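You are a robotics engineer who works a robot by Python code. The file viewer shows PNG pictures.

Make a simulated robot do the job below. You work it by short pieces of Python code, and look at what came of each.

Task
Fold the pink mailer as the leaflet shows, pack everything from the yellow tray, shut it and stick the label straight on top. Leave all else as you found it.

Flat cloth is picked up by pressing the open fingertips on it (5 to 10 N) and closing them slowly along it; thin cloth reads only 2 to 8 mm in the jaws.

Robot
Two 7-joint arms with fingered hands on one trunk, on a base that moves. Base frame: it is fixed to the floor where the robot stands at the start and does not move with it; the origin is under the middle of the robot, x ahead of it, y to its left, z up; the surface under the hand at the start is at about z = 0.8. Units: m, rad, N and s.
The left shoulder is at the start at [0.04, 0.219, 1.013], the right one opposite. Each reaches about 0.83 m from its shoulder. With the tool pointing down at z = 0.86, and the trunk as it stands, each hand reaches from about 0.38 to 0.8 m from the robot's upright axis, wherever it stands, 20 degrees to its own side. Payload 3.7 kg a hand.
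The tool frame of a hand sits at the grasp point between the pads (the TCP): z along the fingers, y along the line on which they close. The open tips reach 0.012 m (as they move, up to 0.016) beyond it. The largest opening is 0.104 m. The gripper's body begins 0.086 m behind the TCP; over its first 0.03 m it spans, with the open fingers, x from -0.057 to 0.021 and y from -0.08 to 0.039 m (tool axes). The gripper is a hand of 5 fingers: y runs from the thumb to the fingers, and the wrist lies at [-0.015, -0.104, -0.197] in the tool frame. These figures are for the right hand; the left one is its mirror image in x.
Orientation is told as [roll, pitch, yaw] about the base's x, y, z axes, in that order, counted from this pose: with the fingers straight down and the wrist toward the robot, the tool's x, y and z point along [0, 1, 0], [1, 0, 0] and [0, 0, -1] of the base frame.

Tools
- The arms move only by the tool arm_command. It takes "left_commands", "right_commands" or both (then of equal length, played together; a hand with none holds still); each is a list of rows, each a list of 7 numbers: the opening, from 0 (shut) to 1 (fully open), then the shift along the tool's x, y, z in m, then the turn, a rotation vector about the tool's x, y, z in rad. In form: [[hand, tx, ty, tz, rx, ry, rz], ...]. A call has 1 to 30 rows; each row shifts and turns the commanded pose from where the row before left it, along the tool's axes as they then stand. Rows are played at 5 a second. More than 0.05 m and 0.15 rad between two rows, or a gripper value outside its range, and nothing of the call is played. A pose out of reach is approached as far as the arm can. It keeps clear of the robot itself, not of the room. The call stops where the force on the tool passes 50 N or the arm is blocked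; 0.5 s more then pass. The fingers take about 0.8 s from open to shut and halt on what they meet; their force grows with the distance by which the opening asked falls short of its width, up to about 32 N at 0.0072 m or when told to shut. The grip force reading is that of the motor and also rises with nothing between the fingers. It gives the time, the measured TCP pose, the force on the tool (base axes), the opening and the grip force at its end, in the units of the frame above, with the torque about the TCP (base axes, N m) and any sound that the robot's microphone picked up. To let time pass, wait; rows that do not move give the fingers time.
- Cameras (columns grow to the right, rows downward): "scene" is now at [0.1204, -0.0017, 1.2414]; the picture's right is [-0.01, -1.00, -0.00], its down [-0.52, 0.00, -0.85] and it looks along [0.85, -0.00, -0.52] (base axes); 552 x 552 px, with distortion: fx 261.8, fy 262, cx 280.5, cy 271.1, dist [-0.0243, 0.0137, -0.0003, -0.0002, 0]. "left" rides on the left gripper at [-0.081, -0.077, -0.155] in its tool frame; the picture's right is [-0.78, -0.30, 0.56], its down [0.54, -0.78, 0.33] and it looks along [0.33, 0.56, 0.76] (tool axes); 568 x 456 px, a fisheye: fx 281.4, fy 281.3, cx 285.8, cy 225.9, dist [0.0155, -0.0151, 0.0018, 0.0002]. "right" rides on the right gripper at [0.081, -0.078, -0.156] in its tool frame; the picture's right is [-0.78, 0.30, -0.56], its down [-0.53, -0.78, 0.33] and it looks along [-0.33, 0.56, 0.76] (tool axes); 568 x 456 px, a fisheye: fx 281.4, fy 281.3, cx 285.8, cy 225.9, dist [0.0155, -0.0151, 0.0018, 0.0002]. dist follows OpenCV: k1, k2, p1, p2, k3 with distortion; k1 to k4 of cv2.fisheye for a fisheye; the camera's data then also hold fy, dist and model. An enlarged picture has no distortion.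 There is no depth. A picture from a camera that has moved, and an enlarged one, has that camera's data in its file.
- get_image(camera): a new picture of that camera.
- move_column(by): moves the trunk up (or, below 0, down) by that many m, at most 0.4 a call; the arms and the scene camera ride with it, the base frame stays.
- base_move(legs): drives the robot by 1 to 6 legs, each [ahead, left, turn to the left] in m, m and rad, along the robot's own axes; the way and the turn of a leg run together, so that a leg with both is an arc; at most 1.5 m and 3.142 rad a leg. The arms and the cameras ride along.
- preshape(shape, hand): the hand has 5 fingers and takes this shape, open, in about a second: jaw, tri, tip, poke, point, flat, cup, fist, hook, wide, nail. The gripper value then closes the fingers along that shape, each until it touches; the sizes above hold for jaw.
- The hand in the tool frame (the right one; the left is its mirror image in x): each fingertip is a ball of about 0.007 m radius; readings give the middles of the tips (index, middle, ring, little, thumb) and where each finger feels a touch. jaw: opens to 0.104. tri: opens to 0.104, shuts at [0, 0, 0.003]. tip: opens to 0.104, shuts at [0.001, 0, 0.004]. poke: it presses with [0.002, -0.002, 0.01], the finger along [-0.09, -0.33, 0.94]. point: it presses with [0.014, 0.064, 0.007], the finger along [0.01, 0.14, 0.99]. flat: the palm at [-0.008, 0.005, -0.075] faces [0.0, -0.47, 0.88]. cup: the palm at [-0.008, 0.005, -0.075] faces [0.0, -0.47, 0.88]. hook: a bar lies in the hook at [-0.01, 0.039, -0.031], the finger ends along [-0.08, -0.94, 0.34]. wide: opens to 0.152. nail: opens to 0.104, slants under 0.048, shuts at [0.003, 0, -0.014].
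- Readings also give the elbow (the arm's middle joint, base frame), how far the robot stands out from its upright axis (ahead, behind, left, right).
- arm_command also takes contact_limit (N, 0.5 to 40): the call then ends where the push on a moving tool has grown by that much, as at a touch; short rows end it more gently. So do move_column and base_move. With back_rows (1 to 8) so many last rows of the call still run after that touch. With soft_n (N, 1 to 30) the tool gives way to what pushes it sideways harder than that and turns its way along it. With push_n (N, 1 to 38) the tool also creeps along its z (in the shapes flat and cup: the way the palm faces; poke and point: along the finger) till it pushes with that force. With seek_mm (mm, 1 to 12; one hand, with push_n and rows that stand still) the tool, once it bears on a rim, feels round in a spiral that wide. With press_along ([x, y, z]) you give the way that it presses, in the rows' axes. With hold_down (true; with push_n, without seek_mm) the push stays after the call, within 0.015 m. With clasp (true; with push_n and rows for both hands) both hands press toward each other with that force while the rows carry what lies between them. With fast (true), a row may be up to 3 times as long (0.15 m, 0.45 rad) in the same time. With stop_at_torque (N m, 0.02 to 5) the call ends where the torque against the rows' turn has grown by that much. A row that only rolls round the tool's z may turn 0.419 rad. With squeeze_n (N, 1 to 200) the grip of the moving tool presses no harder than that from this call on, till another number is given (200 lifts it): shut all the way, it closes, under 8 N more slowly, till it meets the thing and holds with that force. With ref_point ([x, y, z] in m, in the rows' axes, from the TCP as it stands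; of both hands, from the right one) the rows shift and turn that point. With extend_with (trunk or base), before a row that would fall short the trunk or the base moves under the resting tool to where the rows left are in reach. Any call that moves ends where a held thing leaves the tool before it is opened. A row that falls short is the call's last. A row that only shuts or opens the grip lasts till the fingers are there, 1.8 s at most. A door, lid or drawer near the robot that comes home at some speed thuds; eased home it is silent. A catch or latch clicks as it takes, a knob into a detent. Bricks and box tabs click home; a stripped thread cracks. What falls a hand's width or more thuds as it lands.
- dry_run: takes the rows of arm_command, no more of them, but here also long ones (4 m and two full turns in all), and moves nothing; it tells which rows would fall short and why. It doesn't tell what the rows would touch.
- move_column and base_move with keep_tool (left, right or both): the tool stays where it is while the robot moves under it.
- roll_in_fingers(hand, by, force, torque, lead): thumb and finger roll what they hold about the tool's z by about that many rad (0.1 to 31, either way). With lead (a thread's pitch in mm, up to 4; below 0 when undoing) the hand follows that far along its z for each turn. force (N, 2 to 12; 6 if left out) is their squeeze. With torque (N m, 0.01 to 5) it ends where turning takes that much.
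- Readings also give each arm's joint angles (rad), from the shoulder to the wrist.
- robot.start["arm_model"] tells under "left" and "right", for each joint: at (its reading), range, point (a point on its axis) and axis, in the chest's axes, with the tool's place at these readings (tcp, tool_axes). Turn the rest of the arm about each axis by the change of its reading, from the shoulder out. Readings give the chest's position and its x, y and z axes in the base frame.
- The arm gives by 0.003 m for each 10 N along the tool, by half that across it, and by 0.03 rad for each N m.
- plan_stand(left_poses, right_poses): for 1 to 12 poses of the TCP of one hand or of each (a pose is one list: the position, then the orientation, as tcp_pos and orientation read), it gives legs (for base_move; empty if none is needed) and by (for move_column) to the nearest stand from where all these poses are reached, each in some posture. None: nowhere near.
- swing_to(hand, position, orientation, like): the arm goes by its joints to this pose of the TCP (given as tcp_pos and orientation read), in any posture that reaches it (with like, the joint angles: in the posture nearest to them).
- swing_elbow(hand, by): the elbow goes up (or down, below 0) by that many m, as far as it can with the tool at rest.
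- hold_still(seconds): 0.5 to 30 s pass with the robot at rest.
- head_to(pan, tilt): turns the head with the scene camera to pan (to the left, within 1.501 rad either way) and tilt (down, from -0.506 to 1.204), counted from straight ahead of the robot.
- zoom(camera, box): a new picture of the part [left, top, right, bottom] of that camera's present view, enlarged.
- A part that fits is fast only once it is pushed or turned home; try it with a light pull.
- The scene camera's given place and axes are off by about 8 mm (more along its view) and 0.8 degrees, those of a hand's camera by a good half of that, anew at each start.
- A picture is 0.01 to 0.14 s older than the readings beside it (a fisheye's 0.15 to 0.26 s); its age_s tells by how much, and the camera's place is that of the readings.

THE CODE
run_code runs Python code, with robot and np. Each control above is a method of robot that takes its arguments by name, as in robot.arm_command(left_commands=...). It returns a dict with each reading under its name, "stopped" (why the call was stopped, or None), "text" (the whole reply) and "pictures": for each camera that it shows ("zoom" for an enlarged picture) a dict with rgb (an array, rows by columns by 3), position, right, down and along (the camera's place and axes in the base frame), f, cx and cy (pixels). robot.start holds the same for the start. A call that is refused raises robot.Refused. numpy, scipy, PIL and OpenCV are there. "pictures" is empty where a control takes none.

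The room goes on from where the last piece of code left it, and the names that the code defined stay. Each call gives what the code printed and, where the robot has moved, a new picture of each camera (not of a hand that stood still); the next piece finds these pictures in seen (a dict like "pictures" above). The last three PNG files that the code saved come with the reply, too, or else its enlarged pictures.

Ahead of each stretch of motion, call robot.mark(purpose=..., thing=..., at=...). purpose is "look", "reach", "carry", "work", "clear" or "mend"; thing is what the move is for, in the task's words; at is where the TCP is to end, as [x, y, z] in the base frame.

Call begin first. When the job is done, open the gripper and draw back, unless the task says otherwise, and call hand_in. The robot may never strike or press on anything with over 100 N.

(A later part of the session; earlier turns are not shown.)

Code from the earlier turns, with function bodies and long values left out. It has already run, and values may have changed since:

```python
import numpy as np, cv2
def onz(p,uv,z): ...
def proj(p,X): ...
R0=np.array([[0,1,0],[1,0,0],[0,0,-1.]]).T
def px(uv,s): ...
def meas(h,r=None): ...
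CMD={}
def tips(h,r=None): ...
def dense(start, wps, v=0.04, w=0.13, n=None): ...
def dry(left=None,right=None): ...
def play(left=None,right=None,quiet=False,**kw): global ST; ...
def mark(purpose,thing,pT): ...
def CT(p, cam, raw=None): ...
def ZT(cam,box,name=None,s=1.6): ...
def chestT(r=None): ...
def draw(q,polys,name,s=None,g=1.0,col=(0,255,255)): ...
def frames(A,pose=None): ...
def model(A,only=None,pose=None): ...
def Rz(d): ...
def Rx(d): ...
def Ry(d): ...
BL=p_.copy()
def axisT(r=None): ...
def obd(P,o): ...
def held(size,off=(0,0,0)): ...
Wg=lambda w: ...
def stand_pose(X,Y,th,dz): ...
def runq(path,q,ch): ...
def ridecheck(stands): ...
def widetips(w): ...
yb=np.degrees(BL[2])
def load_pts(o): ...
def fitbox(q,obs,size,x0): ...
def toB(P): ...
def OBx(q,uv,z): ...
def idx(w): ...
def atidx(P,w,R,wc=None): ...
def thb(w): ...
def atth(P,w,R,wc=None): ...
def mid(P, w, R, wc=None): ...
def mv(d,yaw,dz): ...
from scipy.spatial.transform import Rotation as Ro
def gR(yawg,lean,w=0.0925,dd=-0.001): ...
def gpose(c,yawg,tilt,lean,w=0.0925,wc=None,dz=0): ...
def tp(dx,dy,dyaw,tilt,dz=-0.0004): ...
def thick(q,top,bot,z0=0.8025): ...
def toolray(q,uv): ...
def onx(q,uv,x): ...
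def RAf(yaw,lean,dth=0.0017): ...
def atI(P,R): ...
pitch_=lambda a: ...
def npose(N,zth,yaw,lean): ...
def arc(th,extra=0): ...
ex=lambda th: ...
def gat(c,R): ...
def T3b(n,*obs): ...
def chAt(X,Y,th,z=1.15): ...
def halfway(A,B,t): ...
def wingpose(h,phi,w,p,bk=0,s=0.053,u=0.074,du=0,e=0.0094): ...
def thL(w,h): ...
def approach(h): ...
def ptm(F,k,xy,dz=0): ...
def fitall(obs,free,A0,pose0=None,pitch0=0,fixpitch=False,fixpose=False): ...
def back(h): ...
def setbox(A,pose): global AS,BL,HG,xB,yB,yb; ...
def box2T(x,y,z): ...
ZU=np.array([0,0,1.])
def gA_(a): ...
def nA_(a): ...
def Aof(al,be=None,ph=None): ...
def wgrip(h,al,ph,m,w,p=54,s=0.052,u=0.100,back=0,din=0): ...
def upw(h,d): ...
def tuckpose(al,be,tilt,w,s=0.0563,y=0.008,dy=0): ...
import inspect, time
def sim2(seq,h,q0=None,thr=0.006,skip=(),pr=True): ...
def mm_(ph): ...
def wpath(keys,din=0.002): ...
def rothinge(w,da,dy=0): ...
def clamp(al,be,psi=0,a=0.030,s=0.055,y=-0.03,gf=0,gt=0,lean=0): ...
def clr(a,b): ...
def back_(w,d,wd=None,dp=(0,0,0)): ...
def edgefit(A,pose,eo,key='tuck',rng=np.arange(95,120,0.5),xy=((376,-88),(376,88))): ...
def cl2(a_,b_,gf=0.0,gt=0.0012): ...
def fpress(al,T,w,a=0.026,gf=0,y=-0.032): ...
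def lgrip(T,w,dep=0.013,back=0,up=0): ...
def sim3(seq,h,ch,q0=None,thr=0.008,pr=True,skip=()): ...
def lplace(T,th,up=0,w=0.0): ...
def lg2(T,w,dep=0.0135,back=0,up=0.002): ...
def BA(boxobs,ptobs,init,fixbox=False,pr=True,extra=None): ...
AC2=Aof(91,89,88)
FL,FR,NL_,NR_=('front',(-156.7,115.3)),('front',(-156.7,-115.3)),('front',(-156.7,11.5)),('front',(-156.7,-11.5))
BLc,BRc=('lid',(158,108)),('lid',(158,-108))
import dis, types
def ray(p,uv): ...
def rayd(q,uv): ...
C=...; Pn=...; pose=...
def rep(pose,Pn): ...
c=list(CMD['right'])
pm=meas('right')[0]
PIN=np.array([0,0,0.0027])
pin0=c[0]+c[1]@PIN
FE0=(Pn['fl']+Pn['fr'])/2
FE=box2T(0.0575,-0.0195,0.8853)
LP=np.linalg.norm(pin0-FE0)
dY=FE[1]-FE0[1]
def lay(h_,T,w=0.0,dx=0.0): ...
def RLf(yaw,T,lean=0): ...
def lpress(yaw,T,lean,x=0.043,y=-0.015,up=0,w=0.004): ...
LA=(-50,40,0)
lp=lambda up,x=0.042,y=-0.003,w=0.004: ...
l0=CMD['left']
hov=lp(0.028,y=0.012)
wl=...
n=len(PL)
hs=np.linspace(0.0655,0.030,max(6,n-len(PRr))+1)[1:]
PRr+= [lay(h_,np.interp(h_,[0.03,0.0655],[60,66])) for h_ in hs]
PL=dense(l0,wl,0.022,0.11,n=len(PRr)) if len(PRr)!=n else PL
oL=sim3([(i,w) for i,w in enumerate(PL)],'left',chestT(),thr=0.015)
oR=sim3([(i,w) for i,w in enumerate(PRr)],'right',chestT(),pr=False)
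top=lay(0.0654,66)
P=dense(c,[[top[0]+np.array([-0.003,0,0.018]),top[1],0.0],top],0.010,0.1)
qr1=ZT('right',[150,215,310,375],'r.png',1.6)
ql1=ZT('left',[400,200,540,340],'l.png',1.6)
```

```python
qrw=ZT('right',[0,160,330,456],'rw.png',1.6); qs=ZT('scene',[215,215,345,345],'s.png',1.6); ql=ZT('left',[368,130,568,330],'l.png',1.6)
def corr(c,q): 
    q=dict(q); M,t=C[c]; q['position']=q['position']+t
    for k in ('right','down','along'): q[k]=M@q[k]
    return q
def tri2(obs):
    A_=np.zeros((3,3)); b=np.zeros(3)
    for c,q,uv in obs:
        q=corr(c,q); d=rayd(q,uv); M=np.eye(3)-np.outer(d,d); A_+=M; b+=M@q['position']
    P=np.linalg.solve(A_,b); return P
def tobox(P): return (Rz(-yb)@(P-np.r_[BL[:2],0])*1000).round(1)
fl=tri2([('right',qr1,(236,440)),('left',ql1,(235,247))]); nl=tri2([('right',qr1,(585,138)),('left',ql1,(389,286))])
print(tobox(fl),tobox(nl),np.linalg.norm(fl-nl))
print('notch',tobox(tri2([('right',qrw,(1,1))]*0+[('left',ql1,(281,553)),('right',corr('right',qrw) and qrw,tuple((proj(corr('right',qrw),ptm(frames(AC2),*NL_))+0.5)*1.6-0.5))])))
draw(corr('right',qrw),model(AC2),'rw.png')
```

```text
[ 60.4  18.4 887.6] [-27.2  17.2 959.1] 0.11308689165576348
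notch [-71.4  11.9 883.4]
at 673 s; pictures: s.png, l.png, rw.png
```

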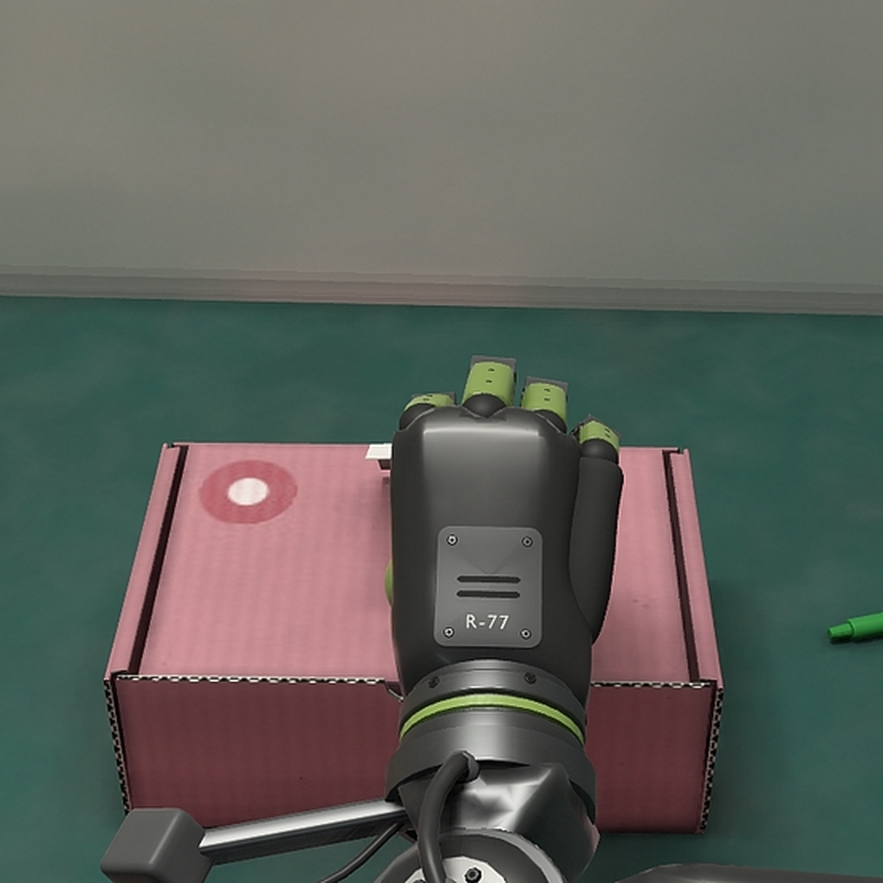

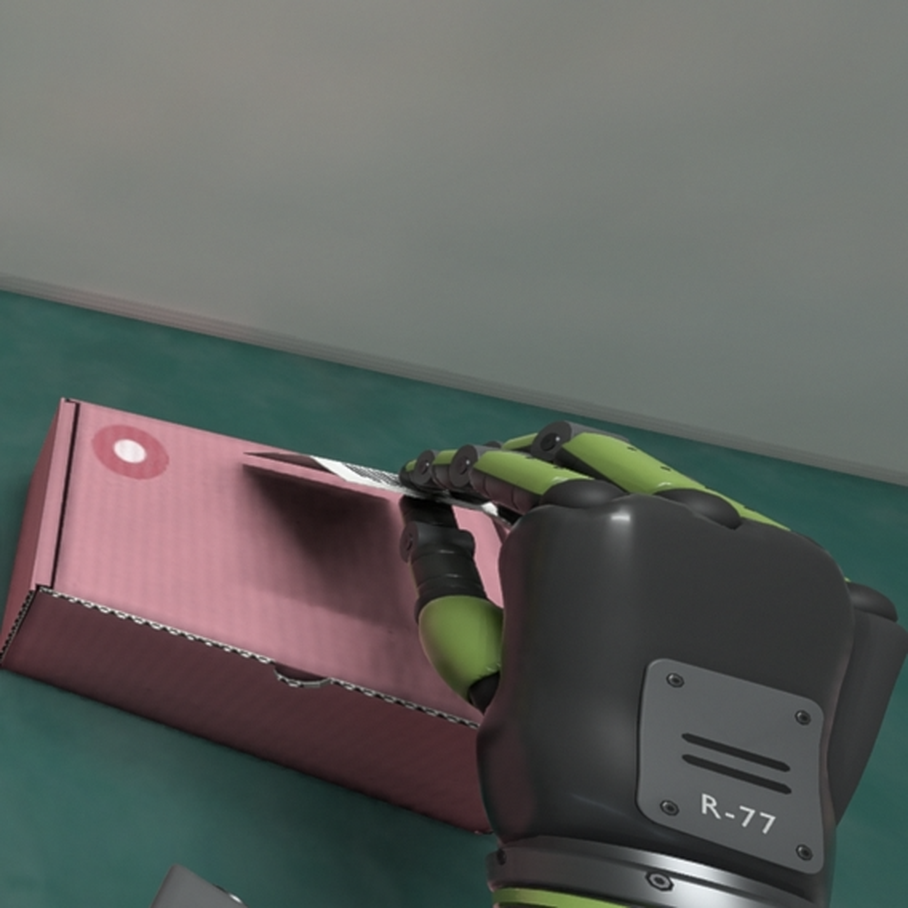

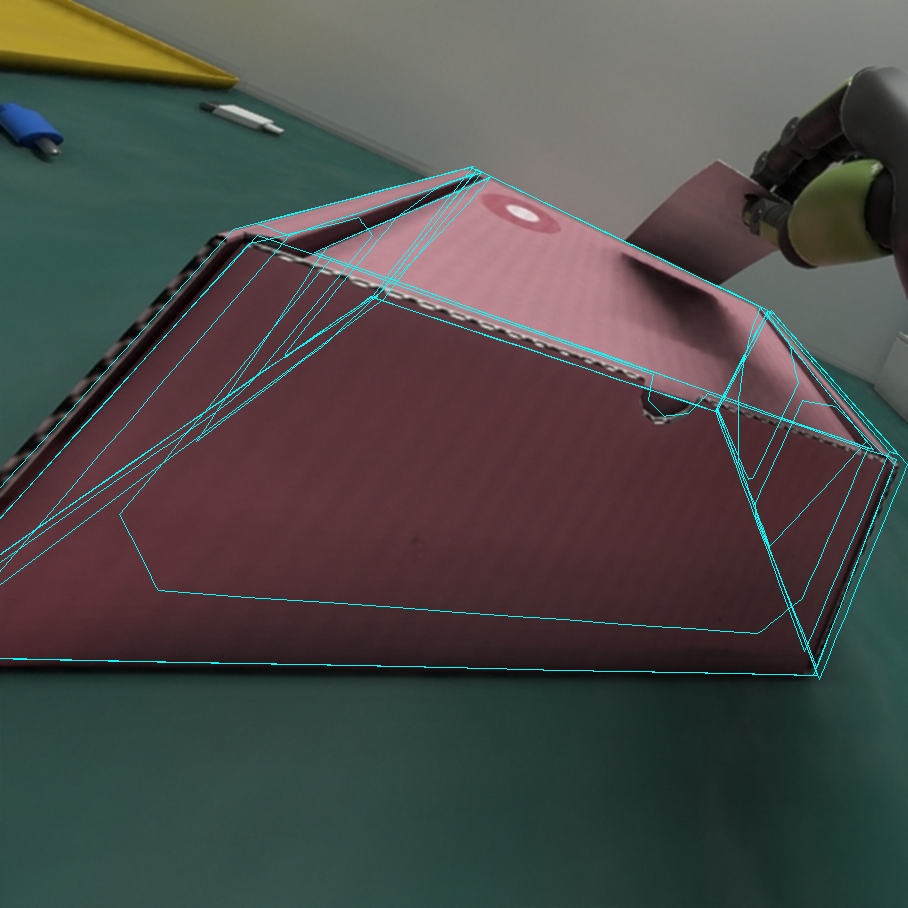

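```python
bo=[('scene',qs,(114,677),*FL),('scene',qs,(714,685),*FR),('scene',qs,(187,445),*BLc),('scene',qs,(663,451),*BRc),
('left',ql,(42,589),*FL),('left',ql1,(281,553),*NL_),('left',ql1,(363,581),*NR_),('left',ql,(80,404),*BLc),
('right',qrw,(247,243),*FL),('right',qrw,(890,464),*FR),('right',qrw,(643,377),*NL_),('right',qrw,(702,395),*NR_),('right',qrw,(483,180),*BLc),('right',qr1,(729,687),*BRc)]
po=[('right',qr1,(236,440),'fl'),('left',ql1,(235,247),'fl'),('right',qr1,(584,606),'fr'),('right',qr1,(585,138),'nl'),('left',ql1,(389,286),'nl'),('scene',qs,(365,458),'nl')]
init={'fl':(0.11,-0.03,0.89),'fr':(0.11,-0.107,0.89),'nl':(0.02,-0.03,0.96)}
pose,C,Pn=BA(bo,po,init,extra=lambda Pn:[(np.linalg.norm(Pn['fl']-Pn['fr'])-0.0762)*1000/0.2,(Pn['fl']-Pn['fr'])@(Pn['fl']-Pn['nl'])/0.0762*1000/0.5,(np.linalg.norm(Pn['fl']-Pn['nl'])-0.1137)*1000/0.5]); rep(pose,Pn)
```

```text
pose [ 55.6 -48.   -0.1] res [0.3 1.  0.4 0.1 1.1 0.2 1.1 0.4 0.2 0.9 0.5 0.8 0.8 0.5 0.1 0.  0.1 0.3
 0.9 0.7]
fl [113.1 -30.  890.3] box [ 57.5  18.1 890.3]
fr [ 113.3 -106.2  890.5] box [ 57.9 -58.  890.5]
nl [ 24.5 -30.2 961.7] box [-31.1  17.8 961.7]
edge yaw 0.31435837134942757 roll -0.08329190973512049 side yaw 0.236948635761638 pitch -38.85904741972751 0.11370919428642058
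at 673 s; pictures: none, as the robot has not moved
```

```python
n=len(PL); t0=lay(0.0654,66)
PRr=[[t0[0]+ZU*0.0025,t0[1],0.0],t0]+[lay(h_,np.interp(h_,[0.03,0.0654],[60,66]),dx=-0.0004) for h_ in np.linspace(0.0654,0.030,n-1)[1:]]
print(len(PRr),n)
mark('carry','label',PRr[-1][0])
play(PL,PRr); print(tips('left').round(4))
qr1=ZT('right',[120,190,320,390],'r.png',1.6); ql1=ZT('left',[184,128,444,388],'l.png',1.6); qs=ZT('scene',[215,215,345,345],'s.png',1.6)
```

```text
16 16
t 677.2 stopped None
left pos [102.5 -41.2 930.3] ypr [-49.9 -40.   -0.3] F [ 0.1  0.8 -0.2] Tq [-0.03 -0.01 -0.02] w 0.0055 ff 0.0 elb [-274.  223. 1134.] q [1.56, 0.286, -2.161, 0.834, 0.815, 0.459, 1.03]
right pos [ 14.8 -66.1 915.9] ypr [ -1.4 -60.2  -0.2] F [ 0.3  0.2 -0.2] Tq [ 0.05  0.01 -0.04] w 0.0 ff 10.0 elb [-294. -347. 1009.] q [1.107, 0.246, -1.681, 1.487, -0.618, -1.407, 1.841]
  | right_touch: [[0.0054, 0.0001, 0.003], [-0.0103, 0.0001, 0.0029], -, -, [0.0001, 0.0002, 0.0035]]
  | left joints allow a turn about the tool's z of: [0.349, -0.349]
  | right joints allow a turn about the tool's z of: [2.094, -1.92]
[[ 0.1033 -0.0518  0.9333]
 [ 0.1169 -0.0408  0.9336]
 [ 0.1278 -0.0291  0.9371]
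 [ 0.1365 -0.0153  0.9474]
 [ 0.1013 -0.0398  0.9293]]
Traceback (most recent call last):
  File "code381", line 6, in <module>
    qr1=ZT('right',[120,190,320,390],'r.png',1.6); ql1=ZT('left',[184,128,444,388],'l.png',1.6); qs=ZT('scene',[215,215,345,345],'s.png',1.6)
TypeError: corr() takes 2 positional arguments but 3 were given
at 677 s; pictures: scene, right, left, r.png
```

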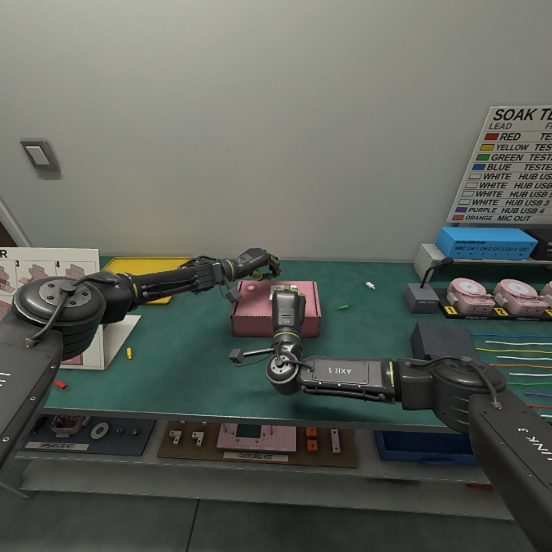

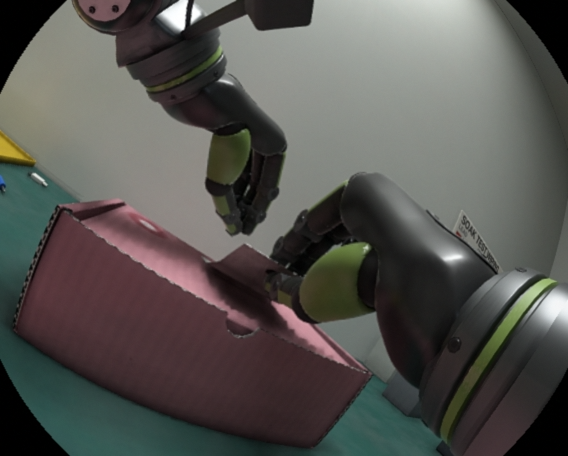

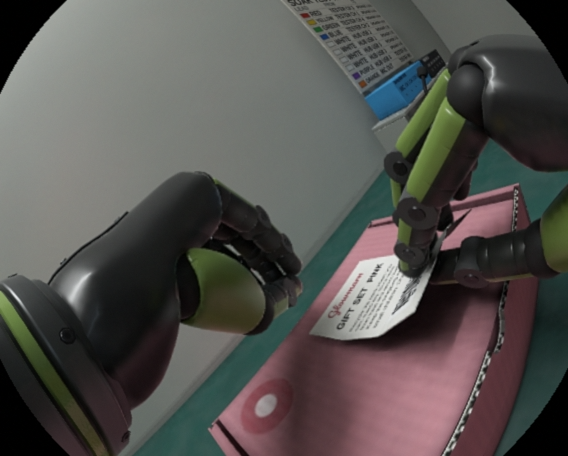

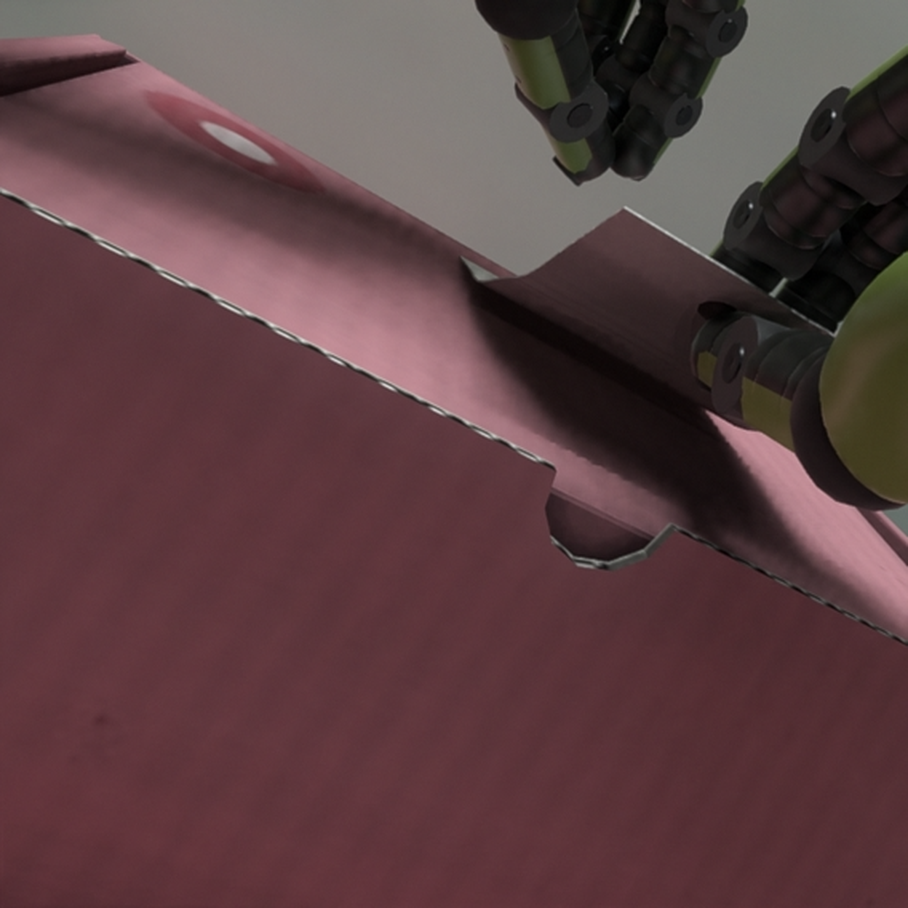

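```python
corr2=corr
users=[k for k,v in list(globals().items()) if isinstance(v,types.FunctionType) and 'corr' in v.__code__.co_names]; print(users)
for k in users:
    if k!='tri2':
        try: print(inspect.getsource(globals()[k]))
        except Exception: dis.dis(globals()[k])
print(type(ql['raw']), ql['raw'].keys() if hasattr(ql['raw'],'keys') else '')
```

```text
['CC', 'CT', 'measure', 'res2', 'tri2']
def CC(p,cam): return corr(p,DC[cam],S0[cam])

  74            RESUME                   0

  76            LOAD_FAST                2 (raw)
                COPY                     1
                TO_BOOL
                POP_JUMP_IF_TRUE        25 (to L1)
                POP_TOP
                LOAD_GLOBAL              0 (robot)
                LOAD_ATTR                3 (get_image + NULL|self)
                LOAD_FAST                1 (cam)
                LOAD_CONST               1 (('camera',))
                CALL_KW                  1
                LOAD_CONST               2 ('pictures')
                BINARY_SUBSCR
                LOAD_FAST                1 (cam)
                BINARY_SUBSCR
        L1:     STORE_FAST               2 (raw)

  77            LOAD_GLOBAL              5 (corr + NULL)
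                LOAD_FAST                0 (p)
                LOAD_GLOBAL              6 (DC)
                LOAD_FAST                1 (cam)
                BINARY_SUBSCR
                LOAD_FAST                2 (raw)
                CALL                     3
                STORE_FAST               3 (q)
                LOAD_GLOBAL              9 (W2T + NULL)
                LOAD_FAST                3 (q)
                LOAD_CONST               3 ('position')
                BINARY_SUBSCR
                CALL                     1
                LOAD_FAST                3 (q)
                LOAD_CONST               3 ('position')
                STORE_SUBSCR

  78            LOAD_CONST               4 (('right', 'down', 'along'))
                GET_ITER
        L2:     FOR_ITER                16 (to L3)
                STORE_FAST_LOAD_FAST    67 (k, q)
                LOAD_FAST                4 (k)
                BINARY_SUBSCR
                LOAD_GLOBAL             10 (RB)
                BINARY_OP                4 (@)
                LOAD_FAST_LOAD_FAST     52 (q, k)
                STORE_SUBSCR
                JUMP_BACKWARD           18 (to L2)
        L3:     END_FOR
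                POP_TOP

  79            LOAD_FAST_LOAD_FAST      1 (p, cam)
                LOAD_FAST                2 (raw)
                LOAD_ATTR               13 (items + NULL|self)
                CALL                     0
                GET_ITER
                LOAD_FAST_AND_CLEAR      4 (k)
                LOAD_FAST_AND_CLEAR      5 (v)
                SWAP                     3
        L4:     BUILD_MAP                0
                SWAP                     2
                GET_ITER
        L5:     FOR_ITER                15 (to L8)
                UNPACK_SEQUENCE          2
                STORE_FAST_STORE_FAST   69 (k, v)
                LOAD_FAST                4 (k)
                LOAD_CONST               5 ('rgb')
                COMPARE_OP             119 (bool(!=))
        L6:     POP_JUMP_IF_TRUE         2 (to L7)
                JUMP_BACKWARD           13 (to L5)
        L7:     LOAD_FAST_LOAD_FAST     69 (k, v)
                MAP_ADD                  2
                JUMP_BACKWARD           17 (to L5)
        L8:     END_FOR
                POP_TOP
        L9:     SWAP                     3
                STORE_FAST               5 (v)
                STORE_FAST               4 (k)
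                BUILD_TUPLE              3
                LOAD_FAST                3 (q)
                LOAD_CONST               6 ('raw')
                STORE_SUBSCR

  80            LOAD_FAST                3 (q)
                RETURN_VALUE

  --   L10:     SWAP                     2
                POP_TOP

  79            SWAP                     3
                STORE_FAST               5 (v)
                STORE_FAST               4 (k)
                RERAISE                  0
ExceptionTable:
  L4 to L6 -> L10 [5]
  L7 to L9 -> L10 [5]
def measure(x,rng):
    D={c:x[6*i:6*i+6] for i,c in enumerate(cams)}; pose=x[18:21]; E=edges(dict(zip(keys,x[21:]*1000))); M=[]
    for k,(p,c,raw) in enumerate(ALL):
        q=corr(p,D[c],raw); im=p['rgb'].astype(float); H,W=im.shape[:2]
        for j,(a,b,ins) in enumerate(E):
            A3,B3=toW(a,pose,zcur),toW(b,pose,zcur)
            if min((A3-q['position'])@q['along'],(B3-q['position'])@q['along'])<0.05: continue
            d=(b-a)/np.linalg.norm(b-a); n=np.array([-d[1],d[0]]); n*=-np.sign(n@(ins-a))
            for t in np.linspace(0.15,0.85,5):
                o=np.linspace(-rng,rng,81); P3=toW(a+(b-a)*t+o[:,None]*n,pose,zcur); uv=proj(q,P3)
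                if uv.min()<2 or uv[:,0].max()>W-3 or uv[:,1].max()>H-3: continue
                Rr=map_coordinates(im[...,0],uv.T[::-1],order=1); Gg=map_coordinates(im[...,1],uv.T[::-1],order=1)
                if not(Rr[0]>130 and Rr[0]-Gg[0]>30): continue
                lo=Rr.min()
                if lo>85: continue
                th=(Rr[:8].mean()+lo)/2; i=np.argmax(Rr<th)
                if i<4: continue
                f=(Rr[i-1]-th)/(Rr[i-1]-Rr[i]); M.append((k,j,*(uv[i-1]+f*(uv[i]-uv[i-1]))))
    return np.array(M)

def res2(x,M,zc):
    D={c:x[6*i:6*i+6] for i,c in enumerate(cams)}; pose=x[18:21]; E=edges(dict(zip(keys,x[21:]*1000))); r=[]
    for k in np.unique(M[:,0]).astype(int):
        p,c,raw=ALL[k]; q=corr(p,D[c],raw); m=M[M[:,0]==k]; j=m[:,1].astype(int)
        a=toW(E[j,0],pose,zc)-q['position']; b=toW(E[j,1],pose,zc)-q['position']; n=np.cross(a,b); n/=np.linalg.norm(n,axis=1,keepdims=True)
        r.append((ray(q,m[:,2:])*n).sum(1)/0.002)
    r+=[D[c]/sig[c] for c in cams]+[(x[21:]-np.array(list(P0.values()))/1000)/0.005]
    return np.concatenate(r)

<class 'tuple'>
at 677 s; pictures: none, as the robot has not moved
```

```python
def mkcorr(order,sr,st):
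    def corr(p,d,raw):
        Rr_=np.c_[raw['right'],raw['down'],raw['along']]; w,t=(d[:3],d[3:]) if order==0 else (d[3:],d[:3])
        M=Rr_@Ro.from_rotvec(sr*np.asarray(w)).as_matrix()@Rr_.T; q=dict(p); q['position']=np.asarray(p['position'],float)+st*Rr_@np.asarray(t)
        for k in ('right','down','along'): q[k]=M@np.asarray(p[k],float)
        return q
    return corr
best=None
for order in (0,1):
    for sr in (1,-1):
        for st in (1,-1):
            corr=mkcorr(order,sr,st); e=0
            for q in (qs,ql,qrw):
                q2=CT(*q['raw']); e=max(e,np.abs(q2['position']-q['position']).max(),np.abs(q2['along']-q['along']).max(),np.abs(q2['right']-q['right']).max())
            print(order,sr,st,e)
            if best is None or e<best[0]: best=(e,order,sr,st)
corr=mkcorr(*best[1:]); print(best)
exec(inspect.getsource(tri2).replace('corr(','corr2('))
qr1=ZT('right',[120,190,320,390],'r.png',1.6); ql1=ZT('left',[270,166,560,456],'l.png',1.6); qs=ZT('scene',[215,215,345,345],'s.png',1.6)
```

```text
0 1 1 0.01645117244371362
0 1 -1 0.01645117244371362
0 -1 1 0.01615013079800237
0 -1 -1 0.01057598286326522
1 1 1 0.00013268800660681812
1 1 -1 0.022001402702110484
1 -1 1 0.02112703640062885
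1 -1 -1 0.022001402702110484
(np.float64(0.00013268800660681812), 1, 1, 1)
at 677 s; pictures: r.png, l.png, s.png
```

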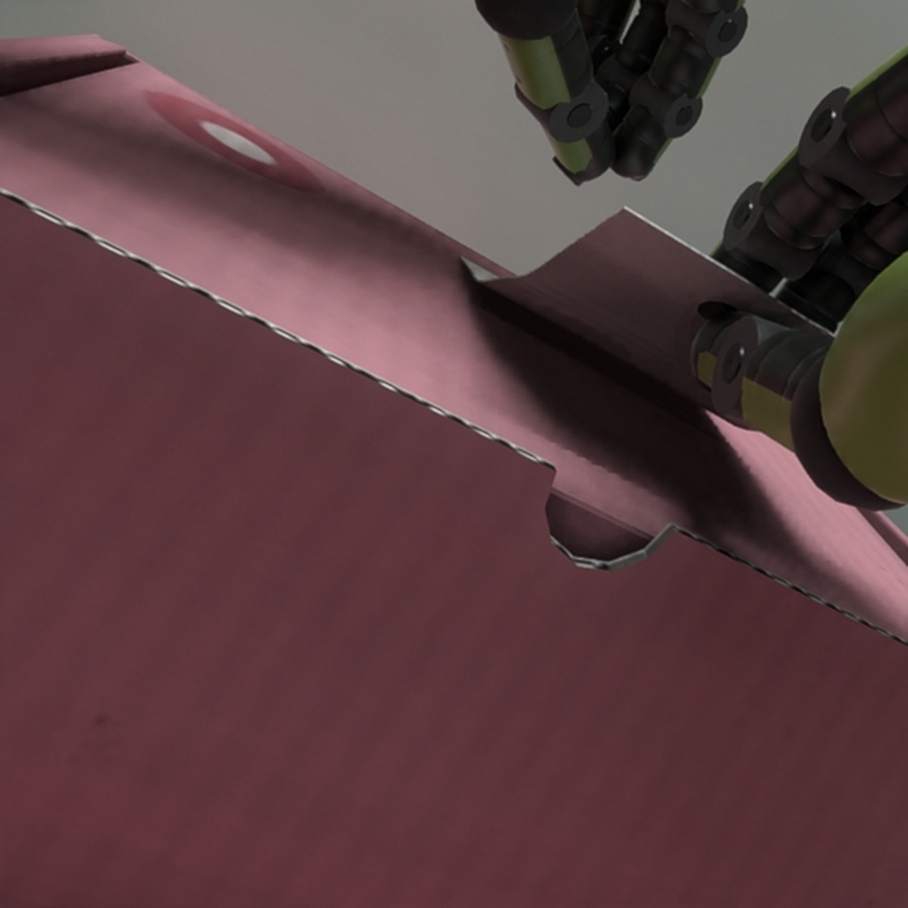

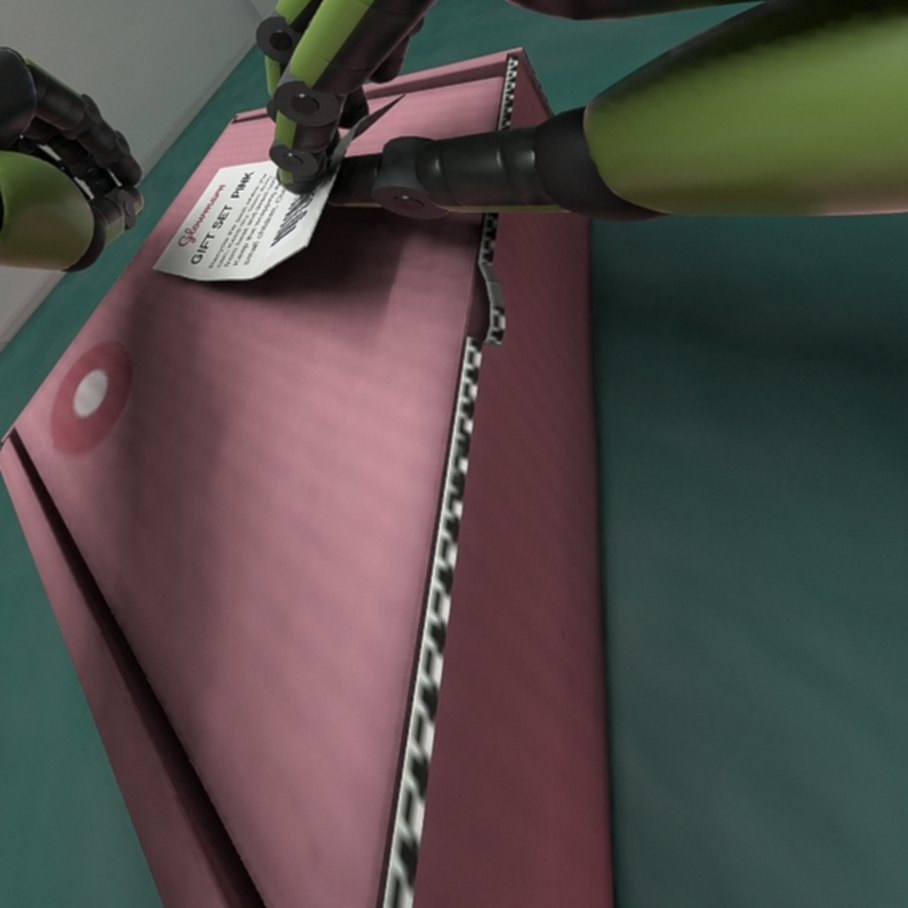

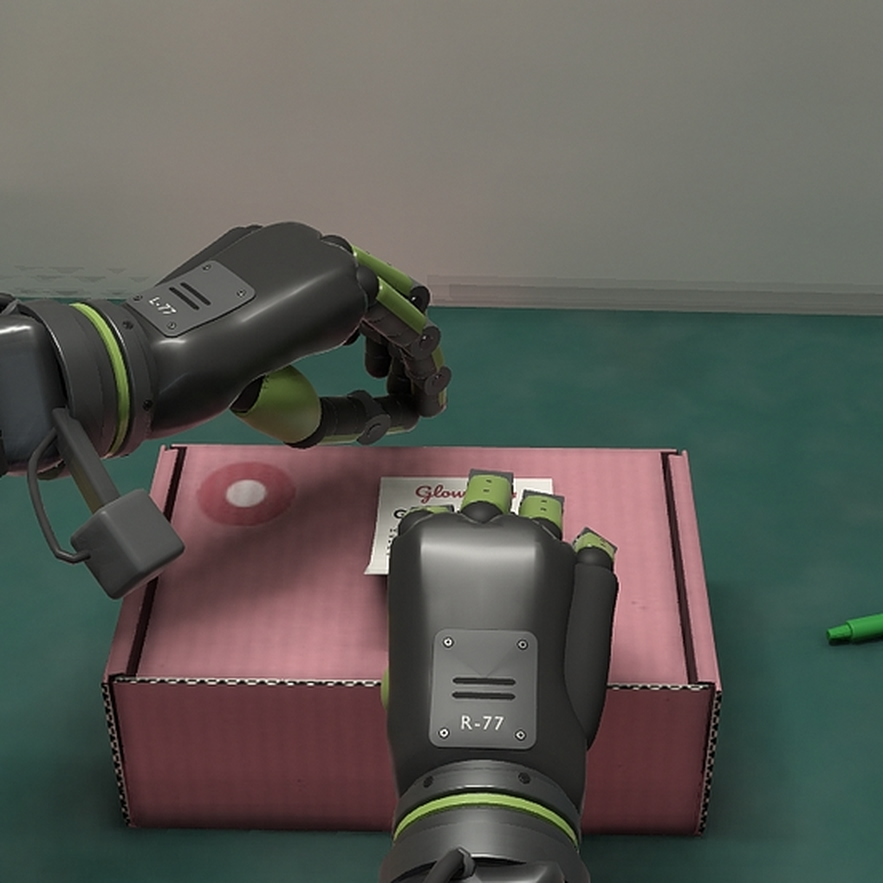

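```python
q1=ZT('scene',[232,272,322,362],'s.png',1.6)
def onlid(q,uv,z=0.8853): return onz(q,px(uv,q['s']),z)
def boxframe(q,fl,fr,bl,br):
    a,b,c_,d=[onlid(q,u,z) for u,z in ((fl,0.8838),(fr,0.8838),(bl,0.8853),(br,0.8853))]
    ey=(a-b)/np.linalg.norm(a-b)+(c_-d)/np.linalg.norm(c_-d); ey[2]=0; ey/=np.linalg.norm(ey); ex=np.cross(ey,ZU); o=(a+b+c_+d)/4
    print('width',np.linalg.norm(a-b).round(4),np.linalg.norm(c_-d).round(4),'depth',(((c_+d)-(a+b))/2@ex).round(4),'yaw',np.degrees(np.arctan2(ex[1],ex[0])).round(2),'mid',o.round(4))
    return lambda P: (np.array([(P-o)@ex,(P-o)@ey])*1000).round(1)
bf=boxframe(qs,(112,679),(713,687),(185,447),(661,452))
print(bf(onlid(qs,(381,477))),bf(onlid(qs,(552,479))))
```

```text
width 0.2324 0.2157 depth 0.1457 yaw -0.14 mid [ 0.0559 -0.0486  0.8846]
[52.6 18. ] [ 52.5 -57.8]
at 677 s; pictures: s.png
```

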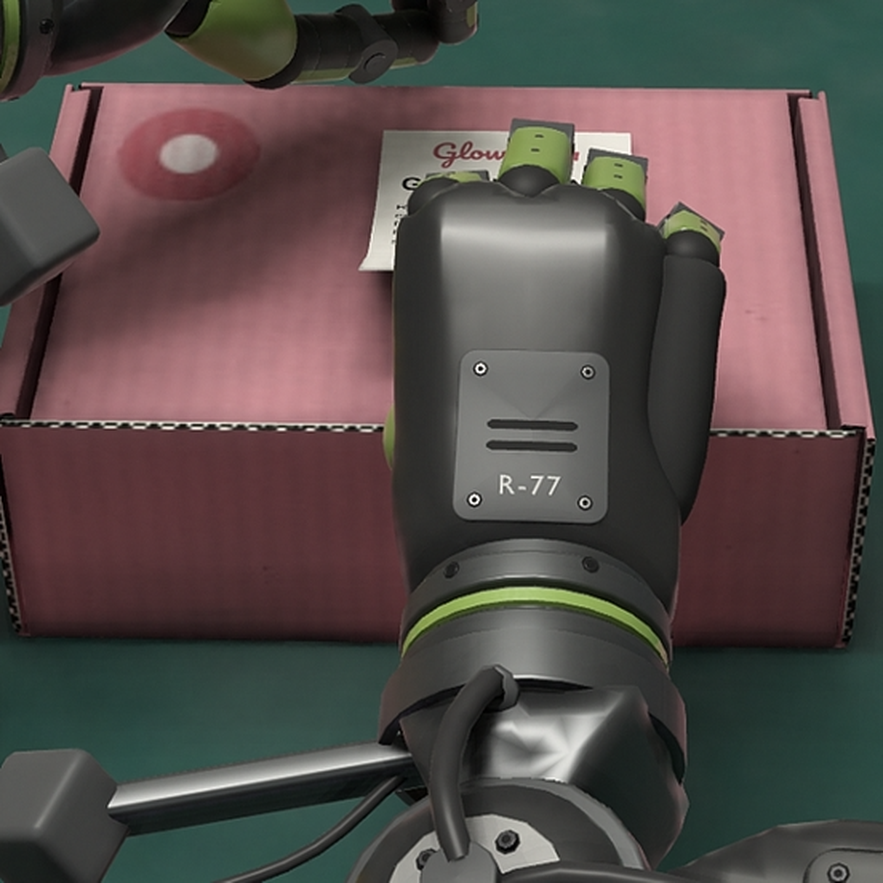

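```python
PRr=[lay(h_,T,dx=d) for h_,T,d in [(0.0285,59.3,0.0007),(0.027,58.6,0.0018),(0.0255,57.8,0.0029),(0.024,57,0.004)]]
PL=dense(CMD['left'],[lp(0.008,x=0.041,y=-0.004)],0.01,0.1,n=4); print(len(PL))
mark('carry','label',PRr[-1][0])
play(PL,PRr)
qs=ZT('scene',[215,215,345,345],'s.png',1.6); ql1=ZT('left',[250,130,530,410],'l.png',1.6)
```

```text
4
t 678.7 stopped None
left pos [ 99.7 -59.2 909.9] ypr [-49.8 -40.2  -0.3] F [-0.3  0.8  0.5] Tq [ 0.01 -0.01 -0.02] w 0.0034 ff 0.2 elb [-272.  212. 1117.] q [1.506, 0.251, -2.124, 0.803, 0.82, 0.442, 0.988]
right pos [ 17.8 -67.6 910.5] ypr [ -2.  -57.2   0.5] F [-0.1  1.3 -0.1] Tq [-0.01  0.01  0.  ] w 0.0 ff 10.1 elb [-294. -346. 1008.] q [1.107, 0.25, -1.66, 1.491, -0.565, -1.382, 1.82]
  | right_touch: [[0.0063, -0.0002, 0.0032], [-0.0107, -0.0005, 0.003], -, -, [0.0002, -0.0003, 0.0035]]
  | left joints allow a turn about the tool's z of: [0.349, -0.349]
  | right joints allow a turn about the tool's z of: [2.094, -1.92]
at 679 s; pictures: scene, right, left, s.png, l.png
```

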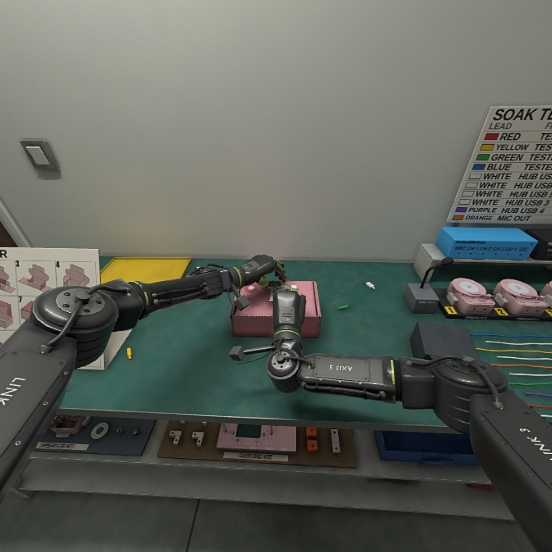

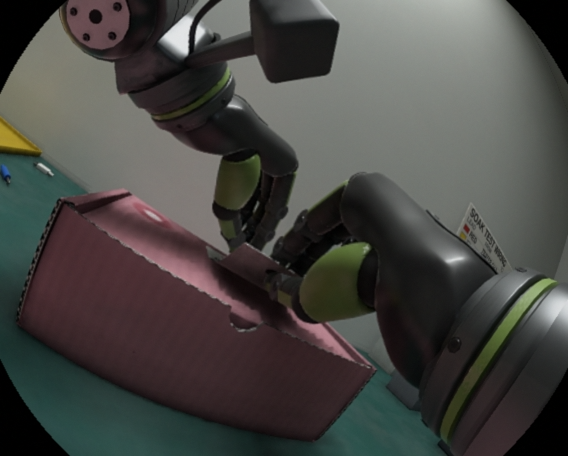

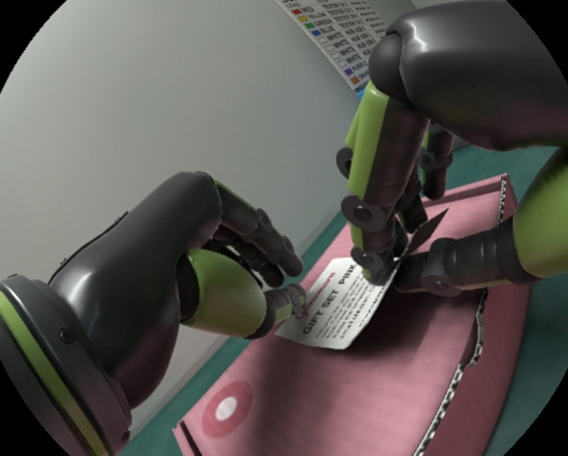

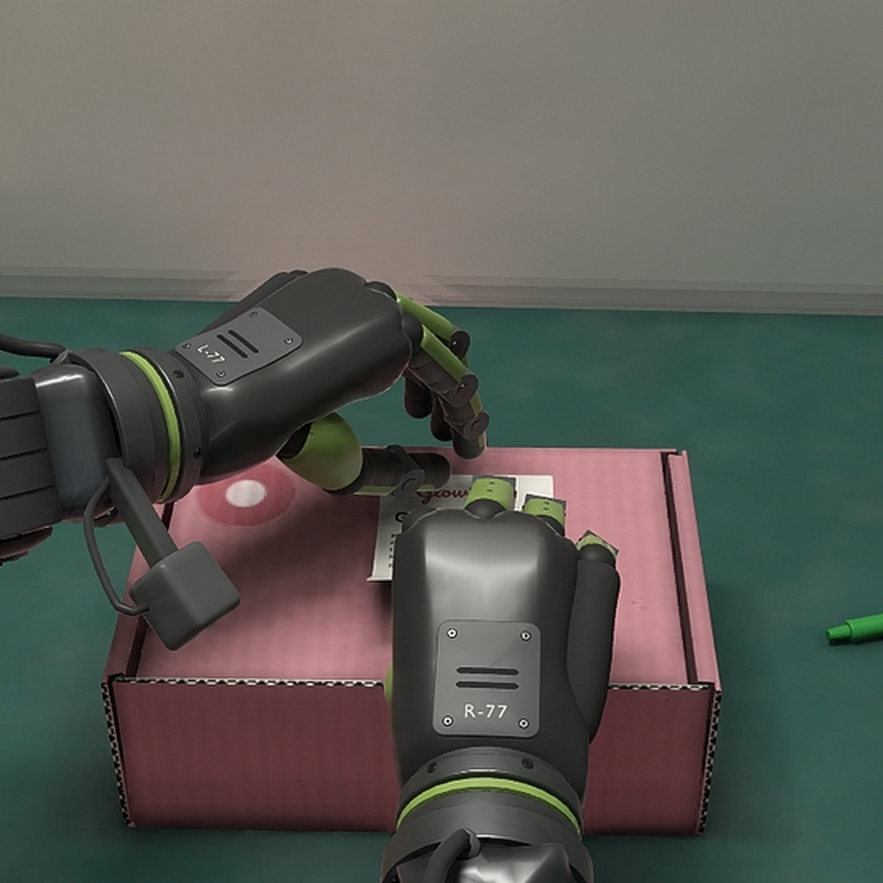

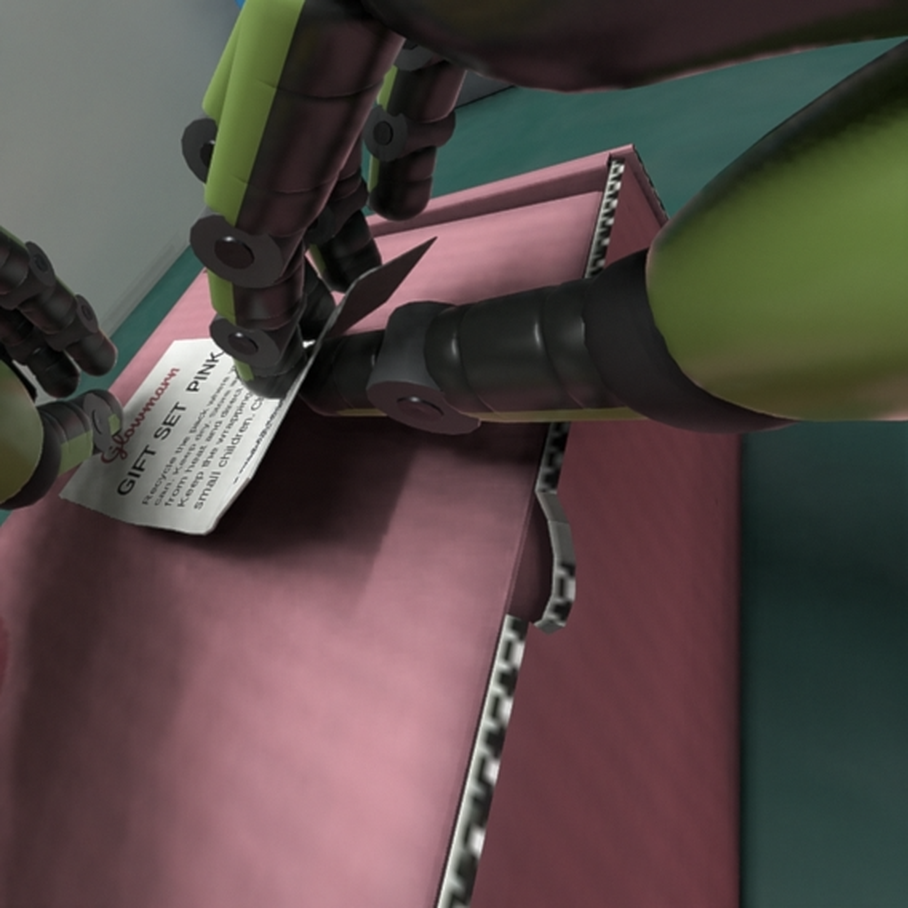

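```python
q1=ZT('scene',[232,272,322,362],'s.png',1.6)
print(tips('left').round(4))
for uv in [(553,476),(450,474),(379,500),(374,555)]: print(uv,bf(onlid(qs,uv)))
ql2=ZT('left',[260,235,400,375],'l.png',1.6)
```

```text
[[ 0.1011 -0.0708  0.9127]
 [ 0.1141 -0.0586  0.9127]
 [ 0.1251 -0.0471  0.9167]
 [ 0.1337 -0.0332  0.927 ]
 [ 0.0955 -0.0548  0.9012]]
(553, 476) [ 54.4 -58.4]
(450, 474) [ 55.1 -12.7]
(379, 500) [36.3 17.9]
(374, 555) [-0. 18.]
at 679 s; pictures: s.png, l.png
```

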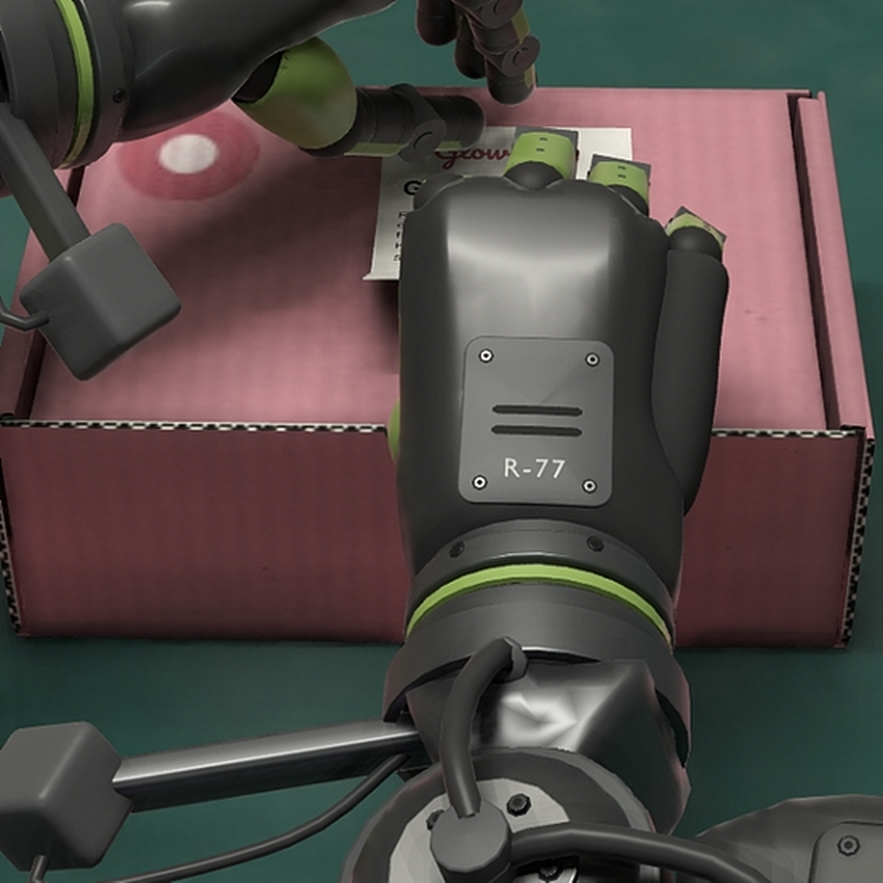

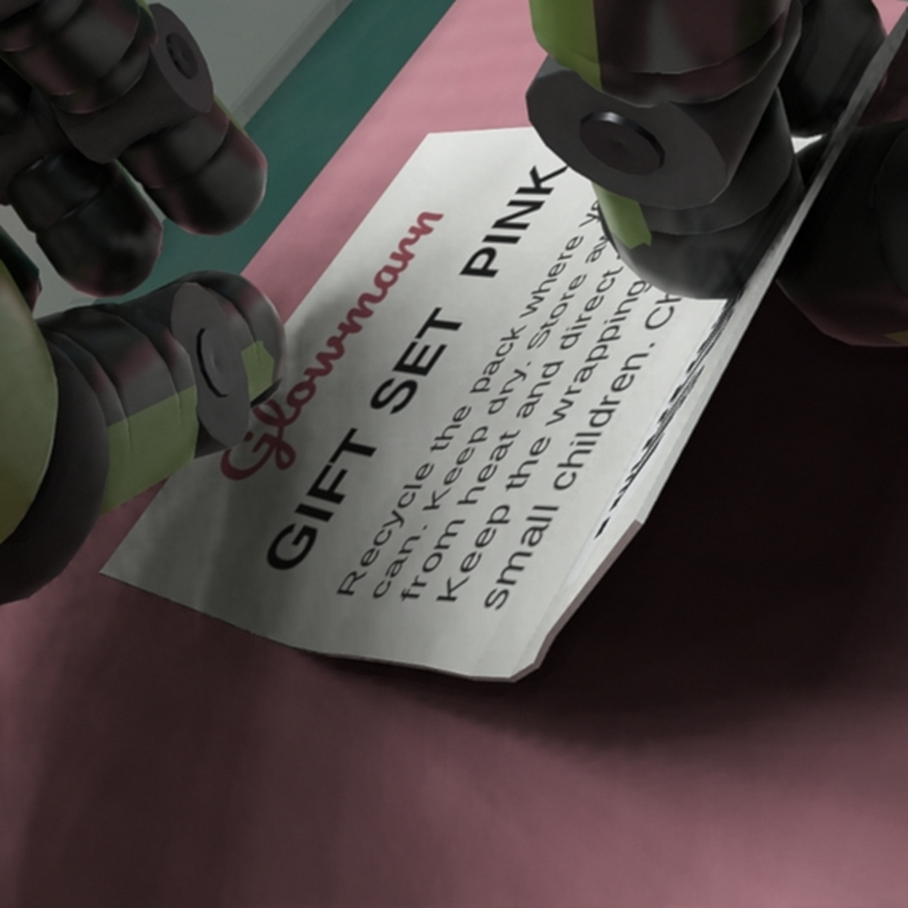

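```python
l0=CMD['left']
PL=[[l0[0]-ZU*d,l0[1],l0[2]] for d in (0.004,0.007,0.009,0.0105,0.012,0.0135)]
mark('work','label',PL[-1][0])
play(PL,None,contact_limit=4); print(tips('left').round(4)[4])
ql2=ZT('left',[260,235,400,375],'l.png',1.6); q1=ZT('scene',[232,272,322,362],'s.png',1.6)
```

```text
t 680.6 stopped stopped in row 6 (left hand): the force on the tool changed by as much as was asked; the commanded pose now lies on the row's line, as far along as the tool got
left pos [100.6 -59.8 901.1] ypr [-49.7 -40.1  -0.2] F [ 0.1 -0.8  2.8] Tq [0.01 0.01 0.03] w 0.0026 ff 0.1 elb [-270.  210. 1111.] q [1.482, 0.241, -2.119, 0.771, 0.815, 0.457, 0.986]
  | left_touch: [-, -, -, -, [-0.0036, -0.012, 0.0111]]
  | right_touch: [[0.0056, -0.0003, 0.0025], [-0.0098, 0.0001, 0.0038], -, -, [-0.0004, -0.0014, 0.003]]
  | left joints allow a turn about the tool's z of: [0.349, -0.349]
  | stopped in row 6 (left hand): the force on the tool changed by as much as was asked; the commanded pose now lies on the row's line, as far along as the tool got
[ 0.0981 -0.0563  0.8937]
at 681 s; pictures: scene, left, l.png, s.png
```

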